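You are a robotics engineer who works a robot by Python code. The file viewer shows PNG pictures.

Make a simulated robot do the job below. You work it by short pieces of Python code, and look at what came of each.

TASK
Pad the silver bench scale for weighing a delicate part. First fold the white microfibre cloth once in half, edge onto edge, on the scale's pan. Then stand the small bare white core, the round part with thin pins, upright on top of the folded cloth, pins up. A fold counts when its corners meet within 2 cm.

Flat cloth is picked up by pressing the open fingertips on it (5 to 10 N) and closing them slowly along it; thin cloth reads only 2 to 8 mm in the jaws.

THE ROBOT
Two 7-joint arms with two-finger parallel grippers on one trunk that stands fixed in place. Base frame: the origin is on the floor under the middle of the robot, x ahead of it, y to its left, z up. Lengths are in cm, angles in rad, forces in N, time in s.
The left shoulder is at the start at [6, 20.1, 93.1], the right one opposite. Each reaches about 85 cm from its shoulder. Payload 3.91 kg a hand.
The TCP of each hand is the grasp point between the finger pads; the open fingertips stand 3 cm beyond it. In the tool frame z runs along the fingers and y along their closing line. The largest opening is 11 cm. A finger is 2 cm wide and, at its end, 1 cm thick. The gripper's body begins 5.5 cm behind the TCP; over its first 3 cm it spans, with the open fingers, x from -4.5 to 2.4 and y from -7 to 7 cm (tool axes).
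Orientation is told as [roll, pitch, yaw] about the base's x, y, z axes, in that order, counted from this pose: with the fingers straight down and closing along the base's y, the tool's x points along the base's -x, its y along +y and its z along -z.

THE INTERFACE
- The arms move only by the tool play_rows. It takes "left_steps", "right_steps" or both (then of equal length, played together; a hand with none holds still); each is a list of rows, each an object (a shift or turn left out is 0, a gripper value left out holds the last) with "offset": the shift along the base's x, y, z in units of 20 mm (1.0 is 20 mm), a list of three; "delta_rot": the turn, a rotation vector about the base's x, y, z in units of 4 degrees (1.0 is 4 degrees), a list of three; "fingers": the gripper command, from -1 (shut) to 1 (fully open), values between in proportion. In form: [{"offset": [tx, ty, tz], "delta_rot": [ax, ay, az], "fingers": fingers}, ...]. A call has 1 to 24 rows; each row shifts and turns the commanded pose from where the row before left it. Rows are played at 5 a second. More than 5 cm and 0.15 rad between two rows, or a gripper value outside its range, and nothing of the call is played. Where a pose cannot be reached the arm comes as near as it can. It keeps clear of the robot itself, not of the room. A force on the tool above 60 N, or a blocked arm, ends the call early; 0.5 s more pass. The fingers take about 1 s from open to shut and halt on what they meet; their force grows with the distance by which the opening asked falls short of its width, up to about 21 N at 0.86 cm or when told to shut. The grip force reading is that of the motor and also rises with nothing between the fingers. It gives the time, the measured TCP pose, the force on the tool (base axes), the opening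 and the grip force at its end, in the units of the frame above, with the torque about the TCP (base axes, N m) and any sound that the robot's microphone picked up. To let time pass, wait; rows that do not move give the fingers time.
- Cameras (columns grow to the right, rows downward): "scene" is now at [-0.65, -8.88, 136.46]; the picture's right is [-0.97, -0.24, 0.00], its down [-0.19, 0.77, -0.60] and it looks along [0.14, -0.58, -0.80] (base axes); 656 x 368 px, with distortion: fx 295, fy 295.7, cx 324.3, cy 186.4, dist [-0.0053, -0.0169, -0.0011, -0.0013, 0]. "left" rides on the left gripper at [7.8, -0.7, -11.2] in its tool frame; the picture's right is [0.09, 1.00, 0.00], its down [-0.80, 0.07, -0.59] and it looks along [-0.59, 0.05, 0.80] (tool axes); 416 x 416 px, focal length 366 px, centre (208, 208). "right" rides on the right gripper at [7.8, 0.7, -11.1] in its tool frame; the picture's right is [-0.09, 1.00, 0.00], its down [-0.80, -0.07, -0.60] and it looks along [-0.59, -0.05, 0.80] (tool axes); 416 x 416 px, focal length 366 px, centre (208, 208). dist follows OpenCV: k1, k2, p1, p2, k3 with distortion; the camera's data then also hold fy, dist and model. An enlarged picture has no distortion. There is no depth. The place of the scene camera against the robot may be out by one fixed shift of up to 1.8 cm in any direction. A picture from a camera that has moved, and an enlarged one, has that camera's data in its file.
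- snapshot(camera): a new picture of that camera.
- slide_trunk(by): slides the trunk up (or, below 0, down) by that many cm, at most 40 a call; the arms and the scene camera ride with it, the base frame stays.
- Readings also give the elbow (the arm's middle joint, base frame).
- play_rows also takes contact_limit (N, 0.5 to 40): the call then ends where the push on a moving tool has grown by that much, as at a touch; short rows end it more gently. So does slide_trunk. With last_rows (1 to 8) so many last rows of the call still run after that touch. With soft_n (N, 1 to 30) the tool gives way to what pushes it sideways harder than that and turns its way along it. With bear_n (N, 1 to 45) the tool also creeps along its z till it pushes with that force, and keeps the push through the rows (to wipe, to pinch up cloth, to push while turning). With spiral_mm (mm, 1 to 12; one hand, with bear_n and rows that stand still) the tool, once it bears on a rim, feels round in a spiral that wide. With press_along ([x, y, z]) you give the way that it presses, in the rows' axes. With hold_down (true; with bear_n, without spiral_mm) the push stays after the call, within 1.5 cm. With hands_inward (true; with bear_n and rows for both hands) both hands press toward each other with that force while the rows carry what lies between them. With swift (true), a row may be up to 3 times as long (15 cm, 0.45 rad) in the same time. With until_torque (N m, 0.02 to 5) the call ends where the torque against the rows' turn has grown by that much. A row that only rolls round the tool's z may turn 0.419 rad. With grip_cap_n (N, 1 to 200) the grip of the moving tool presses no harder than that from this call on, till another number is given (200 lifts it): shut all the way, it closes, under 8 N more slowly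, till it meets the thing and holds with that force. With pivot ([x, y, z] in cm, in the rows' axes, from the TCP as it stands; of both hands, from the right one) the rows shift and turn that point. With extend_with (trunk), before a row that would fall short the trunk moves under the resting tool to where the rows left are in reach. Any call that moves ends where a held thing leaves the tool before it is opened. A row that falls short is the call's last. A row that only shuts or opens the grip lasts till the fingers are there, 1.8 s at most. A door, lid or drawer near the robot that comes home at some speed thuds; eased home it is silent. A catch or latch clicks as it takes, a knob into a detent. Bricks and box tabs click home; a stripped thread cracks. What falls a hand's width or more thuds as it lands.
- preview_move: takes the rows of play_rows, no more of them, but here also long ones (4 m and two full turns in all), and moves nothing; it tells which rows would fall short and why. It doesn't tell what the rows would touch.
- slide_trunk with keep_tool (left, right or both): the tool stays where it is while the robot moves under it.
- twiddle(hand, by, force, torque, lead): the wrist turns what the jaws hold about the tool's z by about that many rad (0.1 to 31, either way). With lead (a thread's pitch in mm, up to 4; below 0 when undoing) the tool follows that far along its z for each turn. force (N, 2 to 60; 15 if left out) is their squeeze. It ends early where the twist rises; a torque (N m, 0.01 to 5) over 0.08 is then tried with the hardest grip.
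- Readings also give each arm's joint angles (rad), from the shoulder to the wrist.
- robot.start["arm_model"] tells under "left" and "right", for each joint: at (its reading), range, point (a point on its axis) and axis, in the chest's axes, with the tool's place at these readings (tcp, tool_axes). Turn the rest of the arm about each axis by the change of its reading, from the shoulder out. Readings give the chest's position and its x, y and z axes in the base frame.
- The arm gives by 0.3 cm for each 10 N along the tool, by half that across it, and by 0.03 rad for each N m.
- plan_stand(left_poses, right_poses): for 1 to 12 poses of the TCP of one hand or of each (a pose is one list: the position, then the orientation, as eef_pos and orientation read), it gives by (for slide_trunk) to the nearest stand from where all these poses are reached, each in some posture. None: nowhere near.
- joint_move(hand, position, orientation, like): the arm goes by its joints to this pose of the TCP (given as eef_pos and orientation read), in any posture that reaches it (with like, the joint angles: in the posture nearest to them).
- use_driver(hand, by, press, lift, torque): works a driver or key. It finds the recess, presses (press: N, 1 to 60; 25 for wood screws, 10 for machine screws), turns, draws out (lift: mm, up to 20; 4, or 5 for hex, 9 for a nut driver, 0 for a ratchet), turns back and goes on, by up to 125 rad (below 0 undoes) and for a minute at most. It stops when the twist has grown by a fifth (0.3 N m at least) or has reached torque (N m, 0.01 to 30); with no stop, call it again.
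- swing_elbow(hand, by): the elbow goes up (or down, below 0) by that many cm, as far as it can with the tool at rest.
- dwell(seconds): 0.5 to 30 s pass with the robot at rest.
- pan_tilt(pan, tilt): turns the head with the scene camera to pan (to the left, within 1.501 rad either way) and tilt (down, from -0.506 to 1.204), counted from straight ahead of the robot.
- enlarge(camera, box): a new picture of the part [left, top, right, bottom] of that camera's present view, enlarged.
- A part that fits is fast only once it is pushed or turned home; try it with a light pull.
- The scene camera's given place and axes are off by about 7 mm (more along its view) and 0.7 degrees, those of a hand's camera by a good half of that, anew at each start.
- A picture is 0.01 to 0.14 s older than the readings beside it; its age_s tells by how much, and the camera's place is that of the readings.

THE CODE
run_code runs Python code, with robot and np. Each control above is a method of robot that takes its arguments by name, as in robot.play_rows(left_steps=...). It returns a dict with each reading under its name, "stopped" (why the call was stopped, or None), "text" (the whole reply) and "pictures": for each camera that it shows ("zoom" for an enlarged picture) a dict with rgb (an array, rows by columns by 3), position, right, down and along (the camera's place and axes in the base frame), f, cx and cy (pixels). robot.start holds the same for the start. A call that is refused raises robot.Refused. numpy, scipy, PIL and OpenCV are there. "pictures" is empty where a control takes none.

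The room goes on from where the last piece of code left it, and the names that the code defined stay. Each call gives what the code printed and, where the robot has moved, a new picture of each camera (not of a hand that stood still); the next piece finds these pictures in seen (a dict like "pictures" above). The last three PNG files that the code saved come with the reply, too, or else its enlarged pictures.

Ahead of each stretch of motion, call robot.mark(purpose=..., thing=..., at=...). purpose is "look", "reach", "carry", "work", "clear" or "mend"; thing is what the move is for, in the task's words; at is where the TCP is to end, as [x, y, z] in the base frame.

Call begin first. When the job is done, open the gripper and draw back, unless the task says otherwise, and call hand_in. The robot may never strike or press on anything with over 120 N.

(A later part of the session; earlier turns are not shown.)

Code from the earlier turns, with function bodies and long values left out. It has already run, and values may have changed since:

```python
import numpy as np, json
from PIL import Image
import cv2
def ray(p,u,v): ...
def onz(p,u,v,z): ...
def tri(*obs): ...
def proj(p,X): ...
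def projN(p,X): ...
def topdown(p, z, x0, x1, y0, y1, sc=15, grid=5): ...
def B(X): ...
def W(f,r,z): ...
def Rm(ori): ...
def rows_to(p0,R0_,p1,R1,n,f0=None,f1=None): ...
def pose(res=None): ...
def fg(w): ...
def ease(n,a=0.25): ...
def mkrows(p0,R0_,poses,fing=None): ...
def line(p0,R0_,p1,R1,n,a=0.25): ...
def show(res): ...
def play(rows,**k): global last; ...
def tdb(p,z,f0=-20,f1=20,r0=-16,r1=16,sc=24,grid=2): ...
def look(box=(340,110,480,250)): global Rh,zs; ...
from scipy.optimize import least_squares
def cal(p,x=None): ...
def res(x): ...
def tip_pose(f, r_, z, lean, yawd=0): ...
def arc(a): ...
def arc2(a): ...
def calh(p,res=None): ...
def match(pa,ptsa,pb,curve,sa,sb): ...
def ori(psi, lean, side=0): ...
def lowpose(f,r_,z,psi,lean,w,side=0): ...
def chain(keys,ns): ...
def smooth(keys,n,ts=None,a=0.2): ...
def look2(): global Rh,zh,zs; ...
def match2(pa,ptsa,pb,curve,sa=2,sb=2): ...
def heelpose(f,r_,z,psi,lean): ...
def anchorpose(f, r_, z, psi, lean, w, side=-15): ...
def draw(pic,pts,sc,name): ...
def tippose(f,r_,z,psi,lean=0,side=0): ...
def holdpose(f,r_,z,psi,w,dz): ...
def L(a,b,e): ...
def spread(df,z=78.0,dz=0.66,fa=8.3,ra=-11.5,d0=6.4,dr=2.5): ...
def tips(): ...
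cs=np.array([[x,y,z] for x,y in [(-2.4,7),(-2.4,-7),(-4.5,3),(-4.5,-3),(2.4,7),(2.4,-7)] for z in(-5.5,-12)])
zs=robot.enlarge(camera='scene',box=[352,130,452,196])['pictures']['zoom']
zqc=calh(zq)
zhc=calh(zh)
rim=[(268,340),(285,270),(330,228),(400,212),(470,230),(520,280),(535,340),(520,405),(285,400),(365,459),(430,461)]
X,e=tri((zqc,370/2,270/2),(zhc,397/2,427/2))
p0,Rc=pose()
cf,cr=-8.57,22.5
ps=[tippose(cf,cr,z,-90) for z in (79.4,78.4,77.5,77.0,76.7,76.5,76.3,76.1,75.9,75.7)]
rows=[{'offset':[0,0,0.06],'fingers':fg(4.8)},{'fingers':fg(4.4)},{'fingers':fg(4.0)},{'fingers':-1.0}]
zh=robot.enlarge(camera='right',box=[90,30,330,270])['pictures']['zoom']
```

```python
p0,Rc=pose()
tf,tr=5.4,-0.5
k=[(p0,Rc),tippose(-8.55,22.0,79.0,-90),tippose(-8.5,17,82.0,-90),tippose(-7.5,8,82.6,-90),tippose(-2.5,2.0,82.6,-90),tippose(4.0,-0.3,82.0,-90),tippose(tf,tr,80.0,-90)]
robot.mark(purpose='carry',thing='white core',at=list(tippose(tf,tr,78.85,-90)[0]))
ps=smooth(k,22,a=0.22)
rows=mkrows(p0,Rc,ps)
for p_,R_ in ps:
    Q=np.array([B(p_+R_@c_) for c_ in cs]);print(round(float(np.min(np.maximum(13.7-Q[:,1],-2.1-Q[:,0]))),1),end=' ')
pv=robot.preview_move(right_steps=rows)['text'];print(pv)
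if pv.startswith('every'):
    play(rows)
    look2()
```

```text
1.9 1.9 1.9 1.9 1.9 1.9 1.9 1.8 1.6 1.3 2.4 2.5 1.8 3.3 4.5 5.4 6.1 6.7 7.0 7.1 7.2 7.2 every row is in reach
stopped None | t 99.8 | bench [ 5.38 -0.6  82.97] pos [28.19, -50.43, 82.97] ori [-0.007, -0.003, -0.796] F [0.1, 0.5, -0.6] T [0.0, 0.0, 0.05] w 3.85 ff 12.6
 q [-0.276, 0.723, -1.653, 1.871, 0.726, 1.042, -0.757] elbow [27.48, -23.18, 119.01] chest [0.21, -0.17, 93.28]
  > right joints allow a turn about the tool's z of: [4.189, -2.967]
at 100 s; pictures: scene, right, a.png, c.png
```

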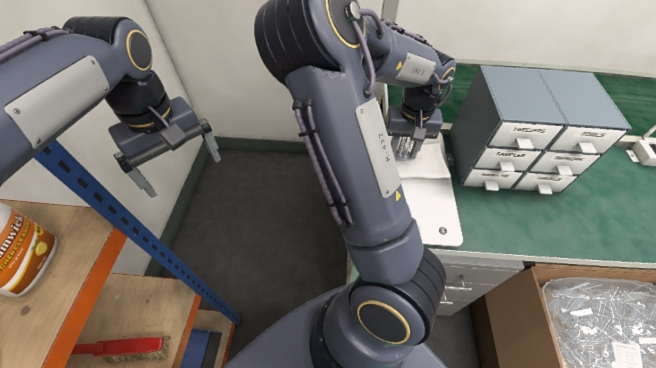

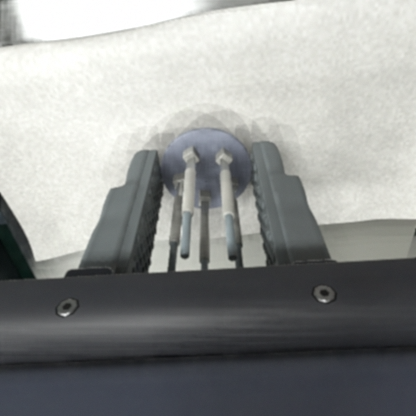

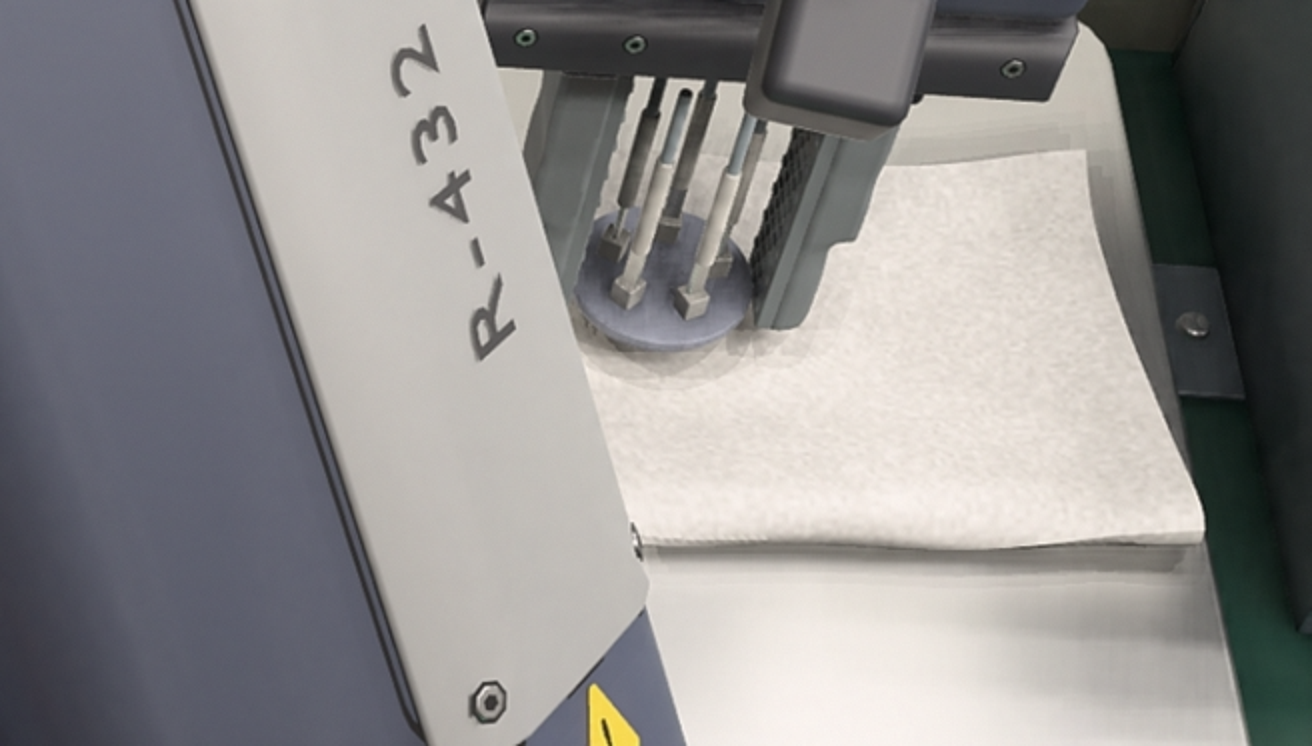

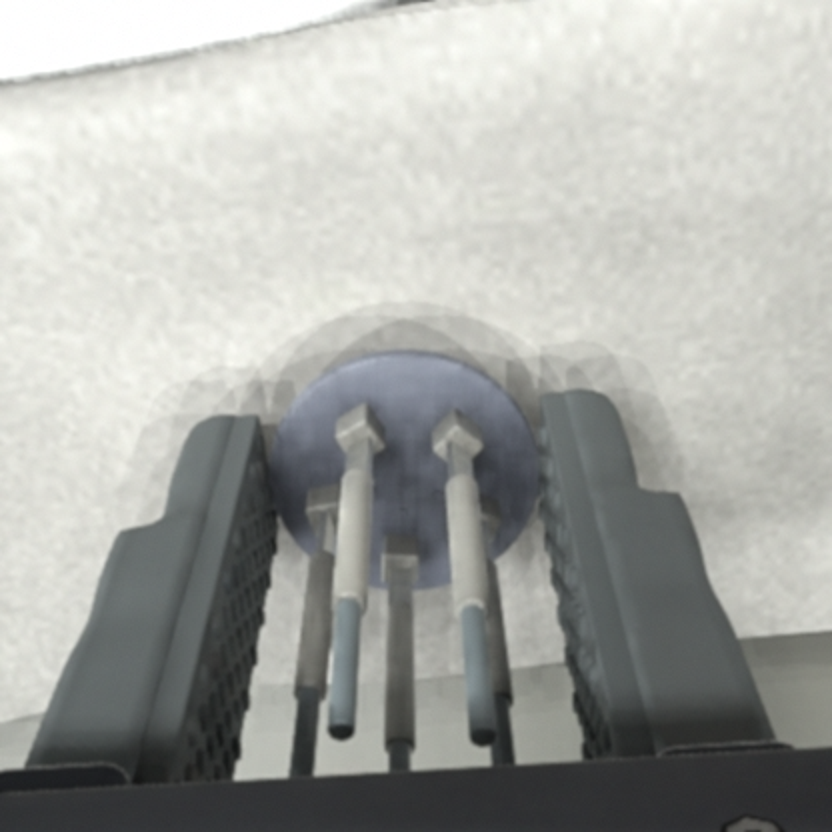

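```python
p0,Rc=pose()
ps=[tippose(tf,tr,z,-90) for z in (79.6,79.25,79.0,78.85,78.72,78.6,78.5)]
play(mkrows(p0,Rc,ps),contact_limit=1.8)
look2()
```

```text
stopped stopped in row 7 (right hand): the force on the tool changed by as much as was asked; the commanded pose now lies on the row's line, as far along as the tool got | t 101.7 | bench [ 5.4  -0.51 81.73] pos [28.14, -50.51, 81.73] ori [0.004, -0.001, -0.796] F [-0.2, -0.6, 1.5] T [-0.01, 0.01, 0.04] w 3.85 ff 12.3
 q [-0.234, 0.721, -1.606, 1.876, 0.744, 1.016, -0.773] elbow [27.69, -23.73, 118.79] chest [0.2, -0.16, 93.28]
  > right joints allow a turn about the tool's z of: [4.189, -2.967]
  > stopped in row 7 (right hand): the force on the tool changed by as much as was asked; the commanded pose now lies on the row's line, as far along as the tool got
at 102 s; pictures: scene, right, a.png, c.png
```

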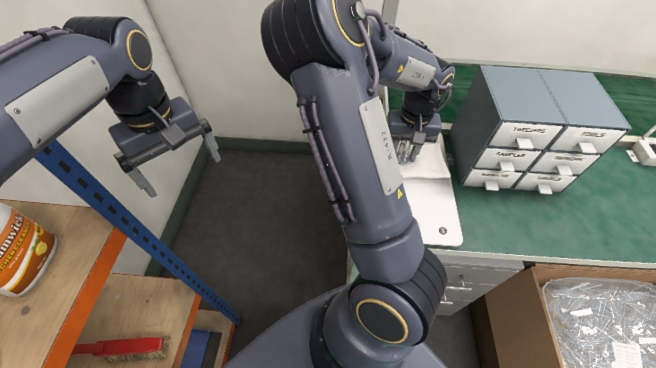

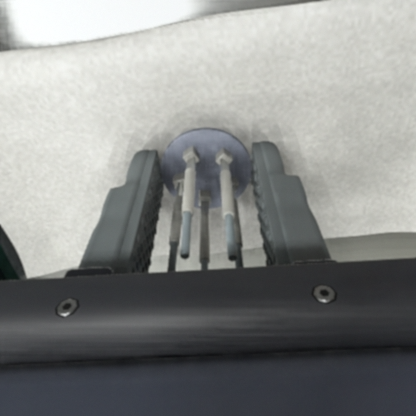

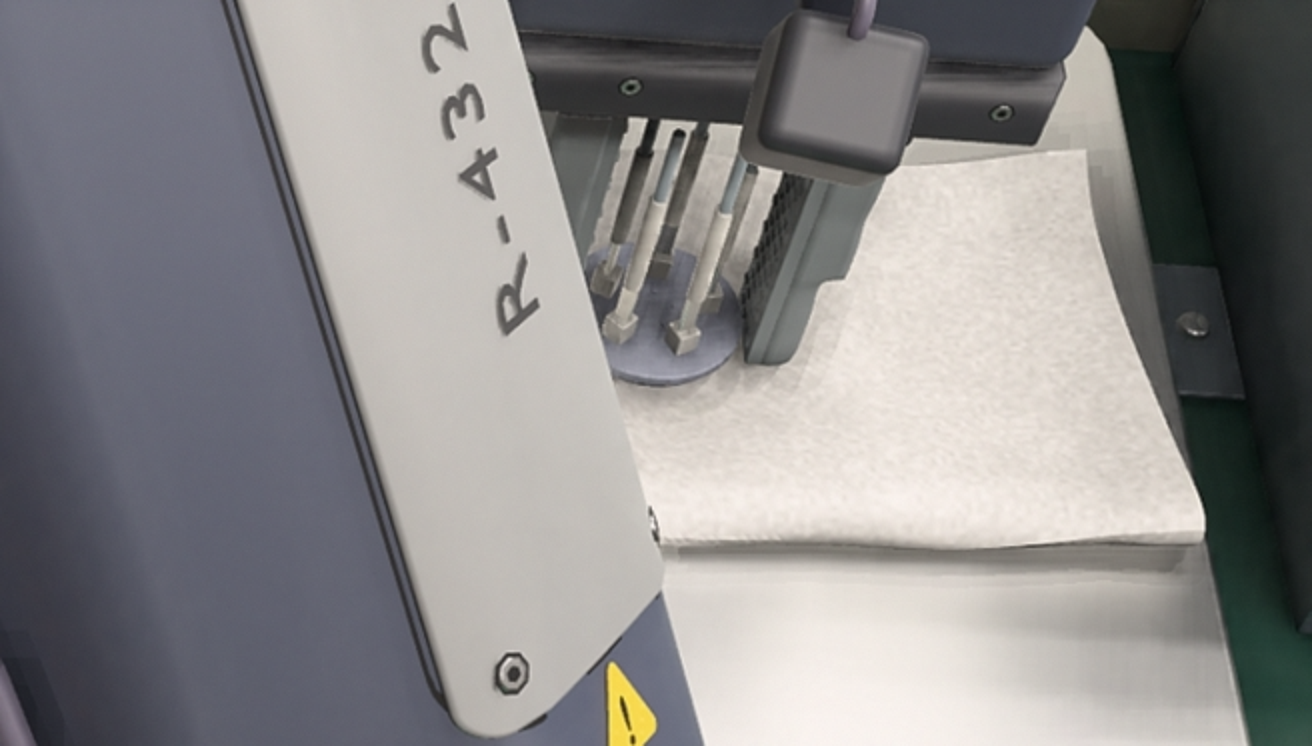

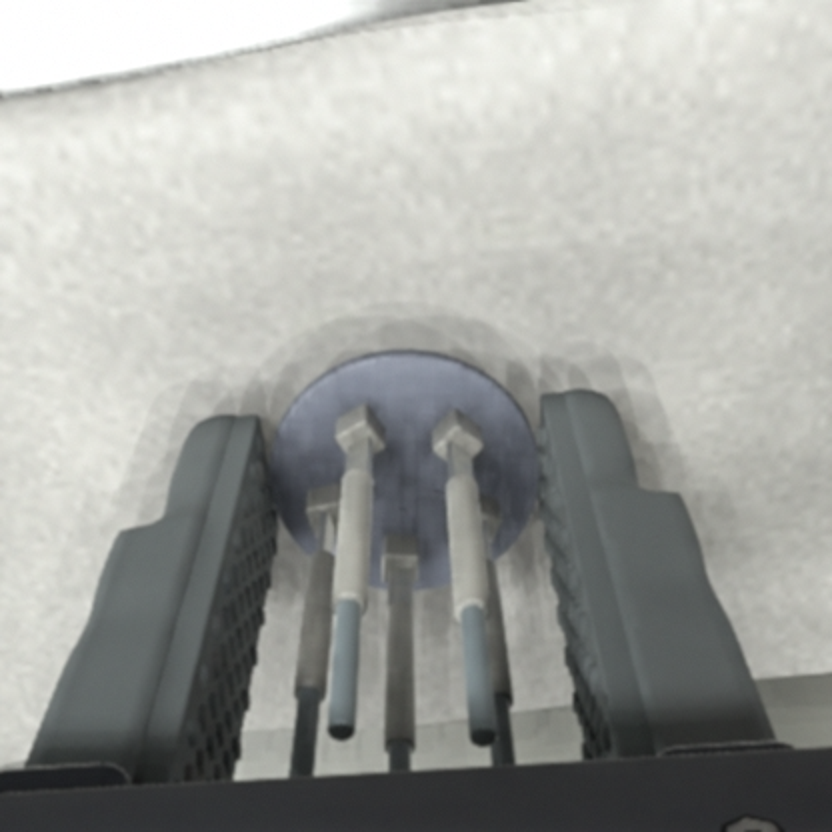

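```python
p0,Rc=pose()
e=tippose(-4,-1.0,91,-90)
robot.mark(purpose='clear',thing='white core',at=list(e[0]))
rel=[(p0+np.array([0,0,z]),Rc) for z in (0,0.03,0.08,0.15)]
fi=[fg(w) for w in (3.9,4.3,4.8,5.4)]
k=[rel[-1],tippose(tf,tr,84,-90),tippose(tf-0.3,tr,88.3,-90),tippose(1.5,-0.8,90.5,-90),e]
ps=smooth(k,15,a=0.25)
fi+=[fg(5.4)]+[fg(min(11,5.4+0.8*(i+1))) for i in range(14)]
play(mkrows(p0,Rc,rel+ps,fi))
look2()
```

```text
stopped None | t 106.9 | bench [-4.04 -0.93 94.01] pos [21.85, -43.46, 94.01] ori [-0.003, -0.004, -0.803] F [-0.4, -0.4, -0.9] T [0.0, 0.0, -0.01] w 11.0 ff 0.1
 q [-0.812, 0.749, -2.293, 2.0, 0.543, 1.319, -0.773] elbow [21.66, -13.17, 121.9] chest [0.19, -0.13, 93.24]
  > right joints allow a turn about the tool's z of: [4.363, -2.793]
at 107 s; pictures: scene, right, a.png, c.png
```

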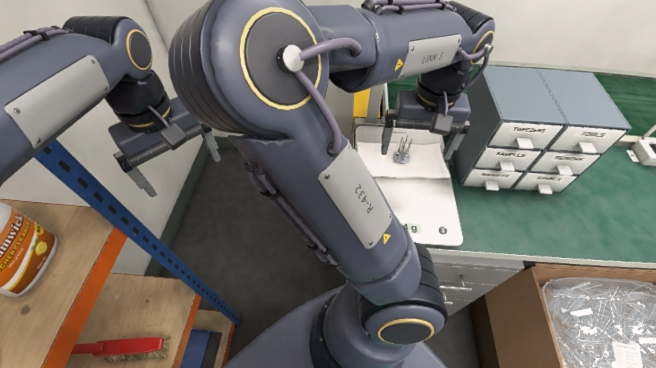

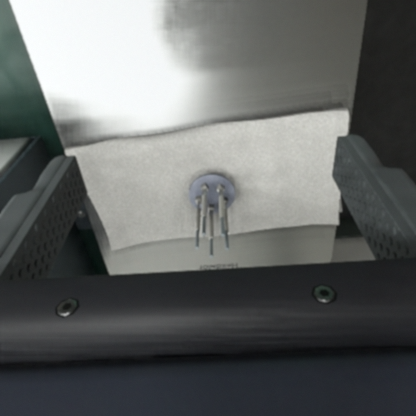

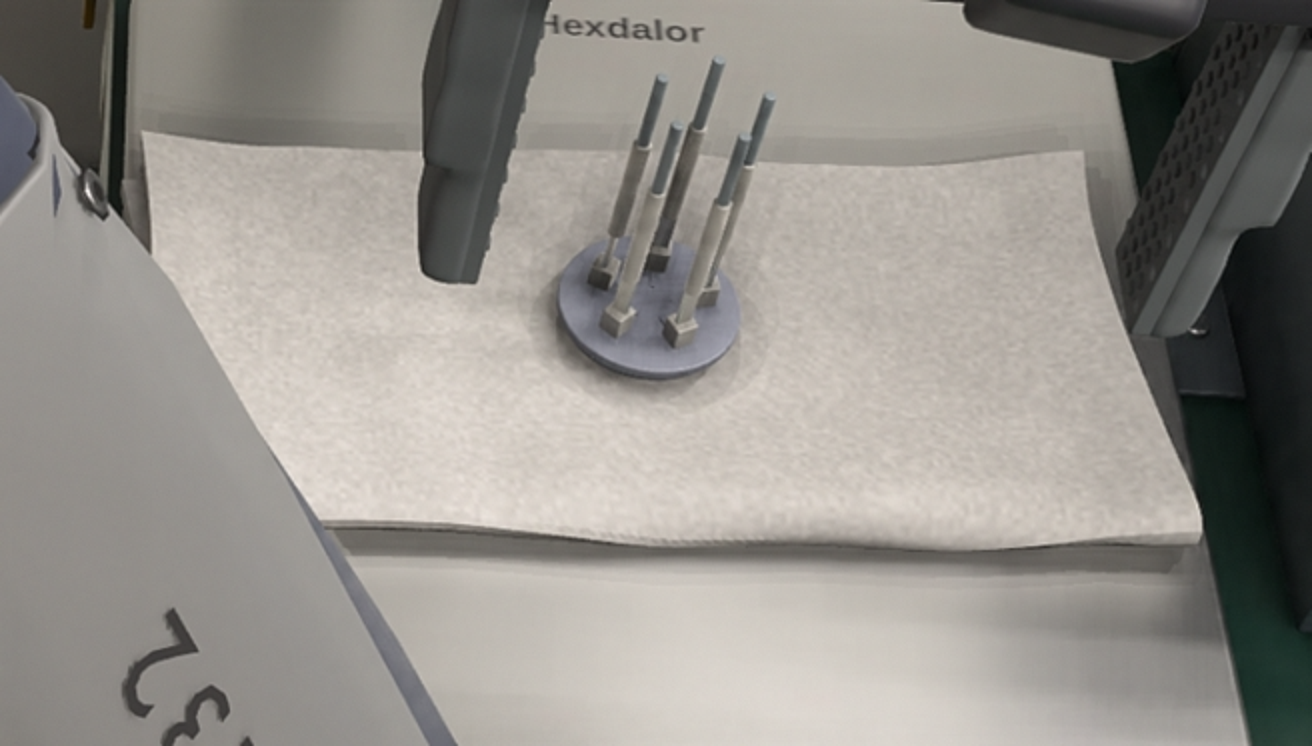

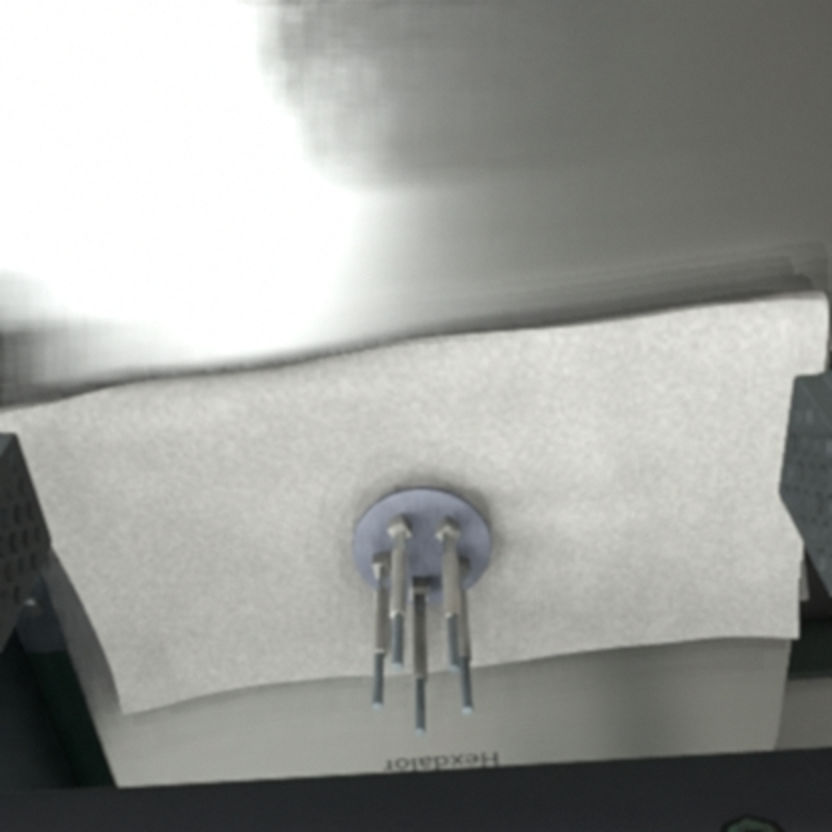

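```python
z_before=zs
last=robot.dwell(seconds=2);show(last)
look2()
print('change',np.abs(cv2.GaussianBlur(zs['rgb'],(5,5),0).astype(int)-cv2.GaussianBlur(z_before['rgb'],(5,5),0)).max())
zsc=cal(zs);zhc=calh(zh)
for n,a,b in [('pin top',(718,61),(421,729)),('pin base',(659,255),(421,587)),('pin top',(676,125),(455,663)),('pin base',(618,315),(448,530)),('A',(122,180),(808,600)),('B',(143,131),(798,638)),('C',(1083,151),(123,713))]:
    X,e=tri((zsc,a[0]/2,a[1]/2),(zhc,b[0]/2,b[1]/2));print(n,B(X),e)
print('gapL',np.linalg.norm(onz(zsc,61,90,78.4)-onz(zsc,71.5,65.5,78.7)))
```

```text
stopped None | t 108.9 | bench [-3.99 -0.93 94.02] pos [21.88, -43.49, 94.02] ori [-0.003, -0.004, -0.803] F [-0.6, -0.1, -0.4] T [-0.02, -0.01, -0.04] w 11.0 ff 0.1
 q [-0.81, 0.749, -2.293, 1.998, 0.543, 1.321, -0.771] elbow [21.54, -13.2, 122.0] chest [0.19, -0.14, 93.24]
change 72
pin top [ 7.24 -0.19 85.01] [0.07, 0.07]
pin base [ 6.67 -0.28 79.64] [0.04, 0.04]
pin top [ 4.82 -1.26 85.42] [0.12, 0.12]
pin base [ 4.79 -1.24 79.64] [0.08, 0.08]
A [  9.39 -12.13  78.04] [0.04, 0.04]
B [ 10.32 -11.74  78.74] [0.04, 0.04]
C [ 8.79  8.61 81.73] [0.1, 0.1]
gapL 1.400237518773737
at 109 s; pictures: scene, a.png, c.png
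```

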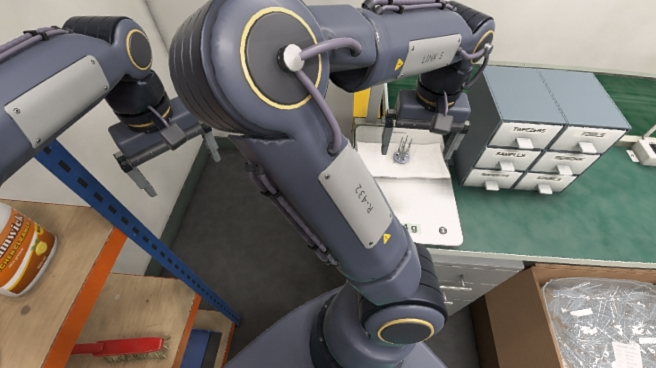

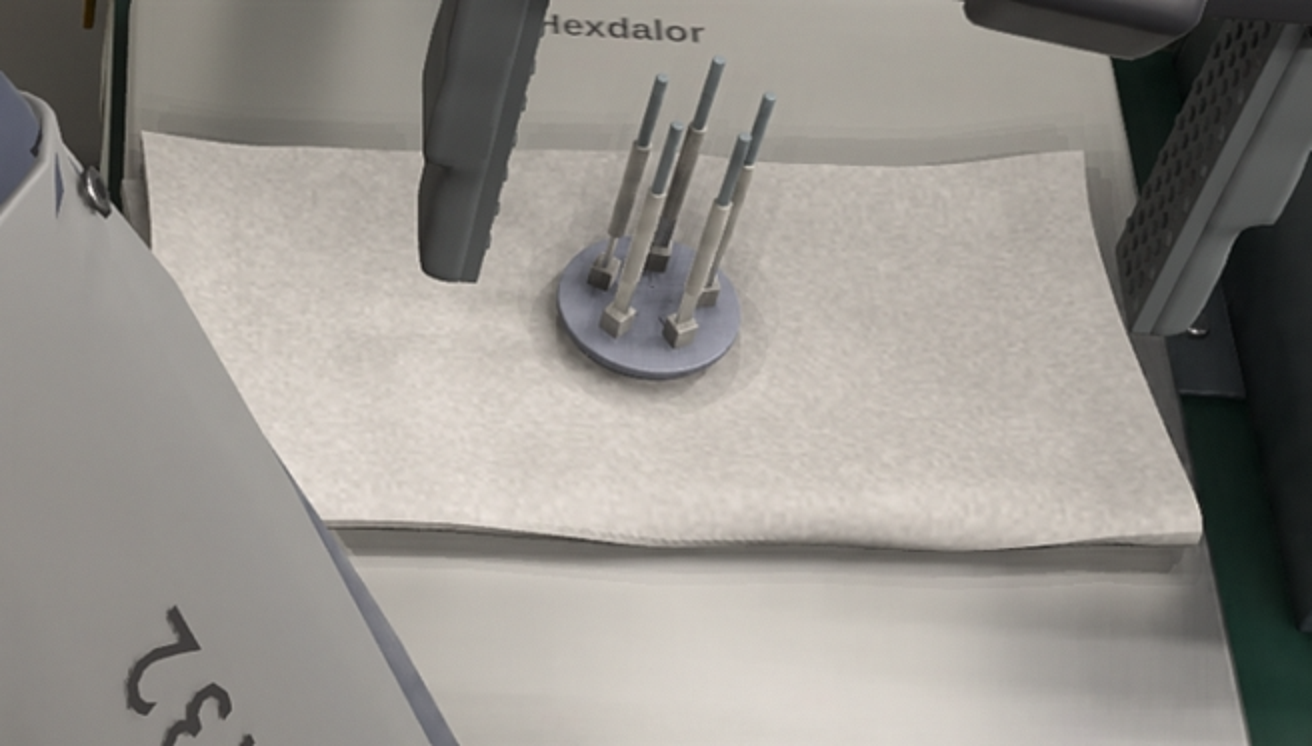

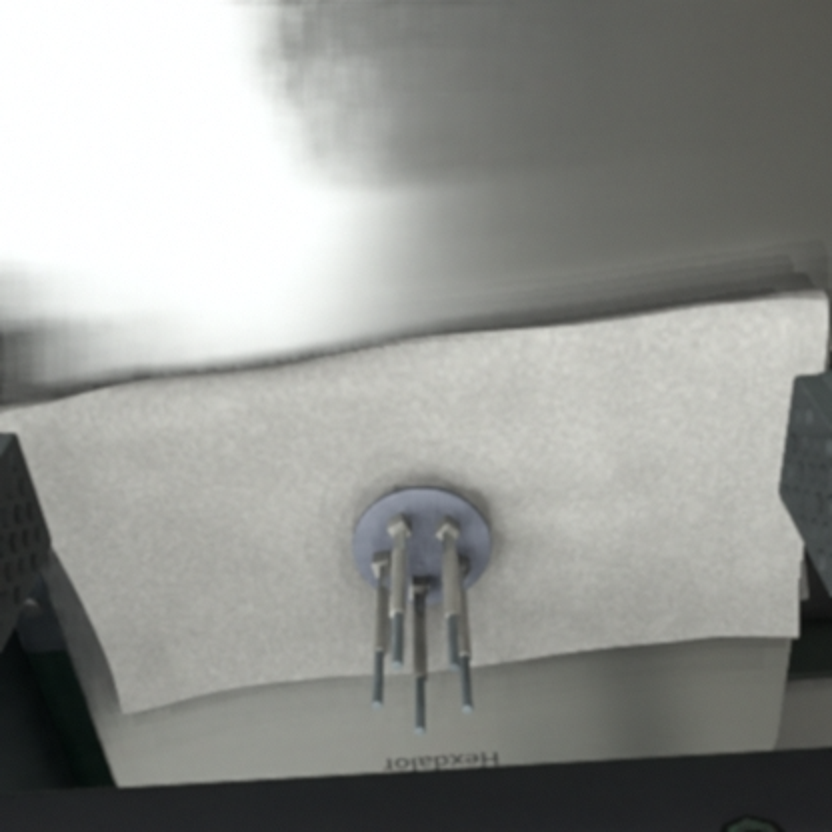

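Request:
hand_in()

```text
Handed in.
```

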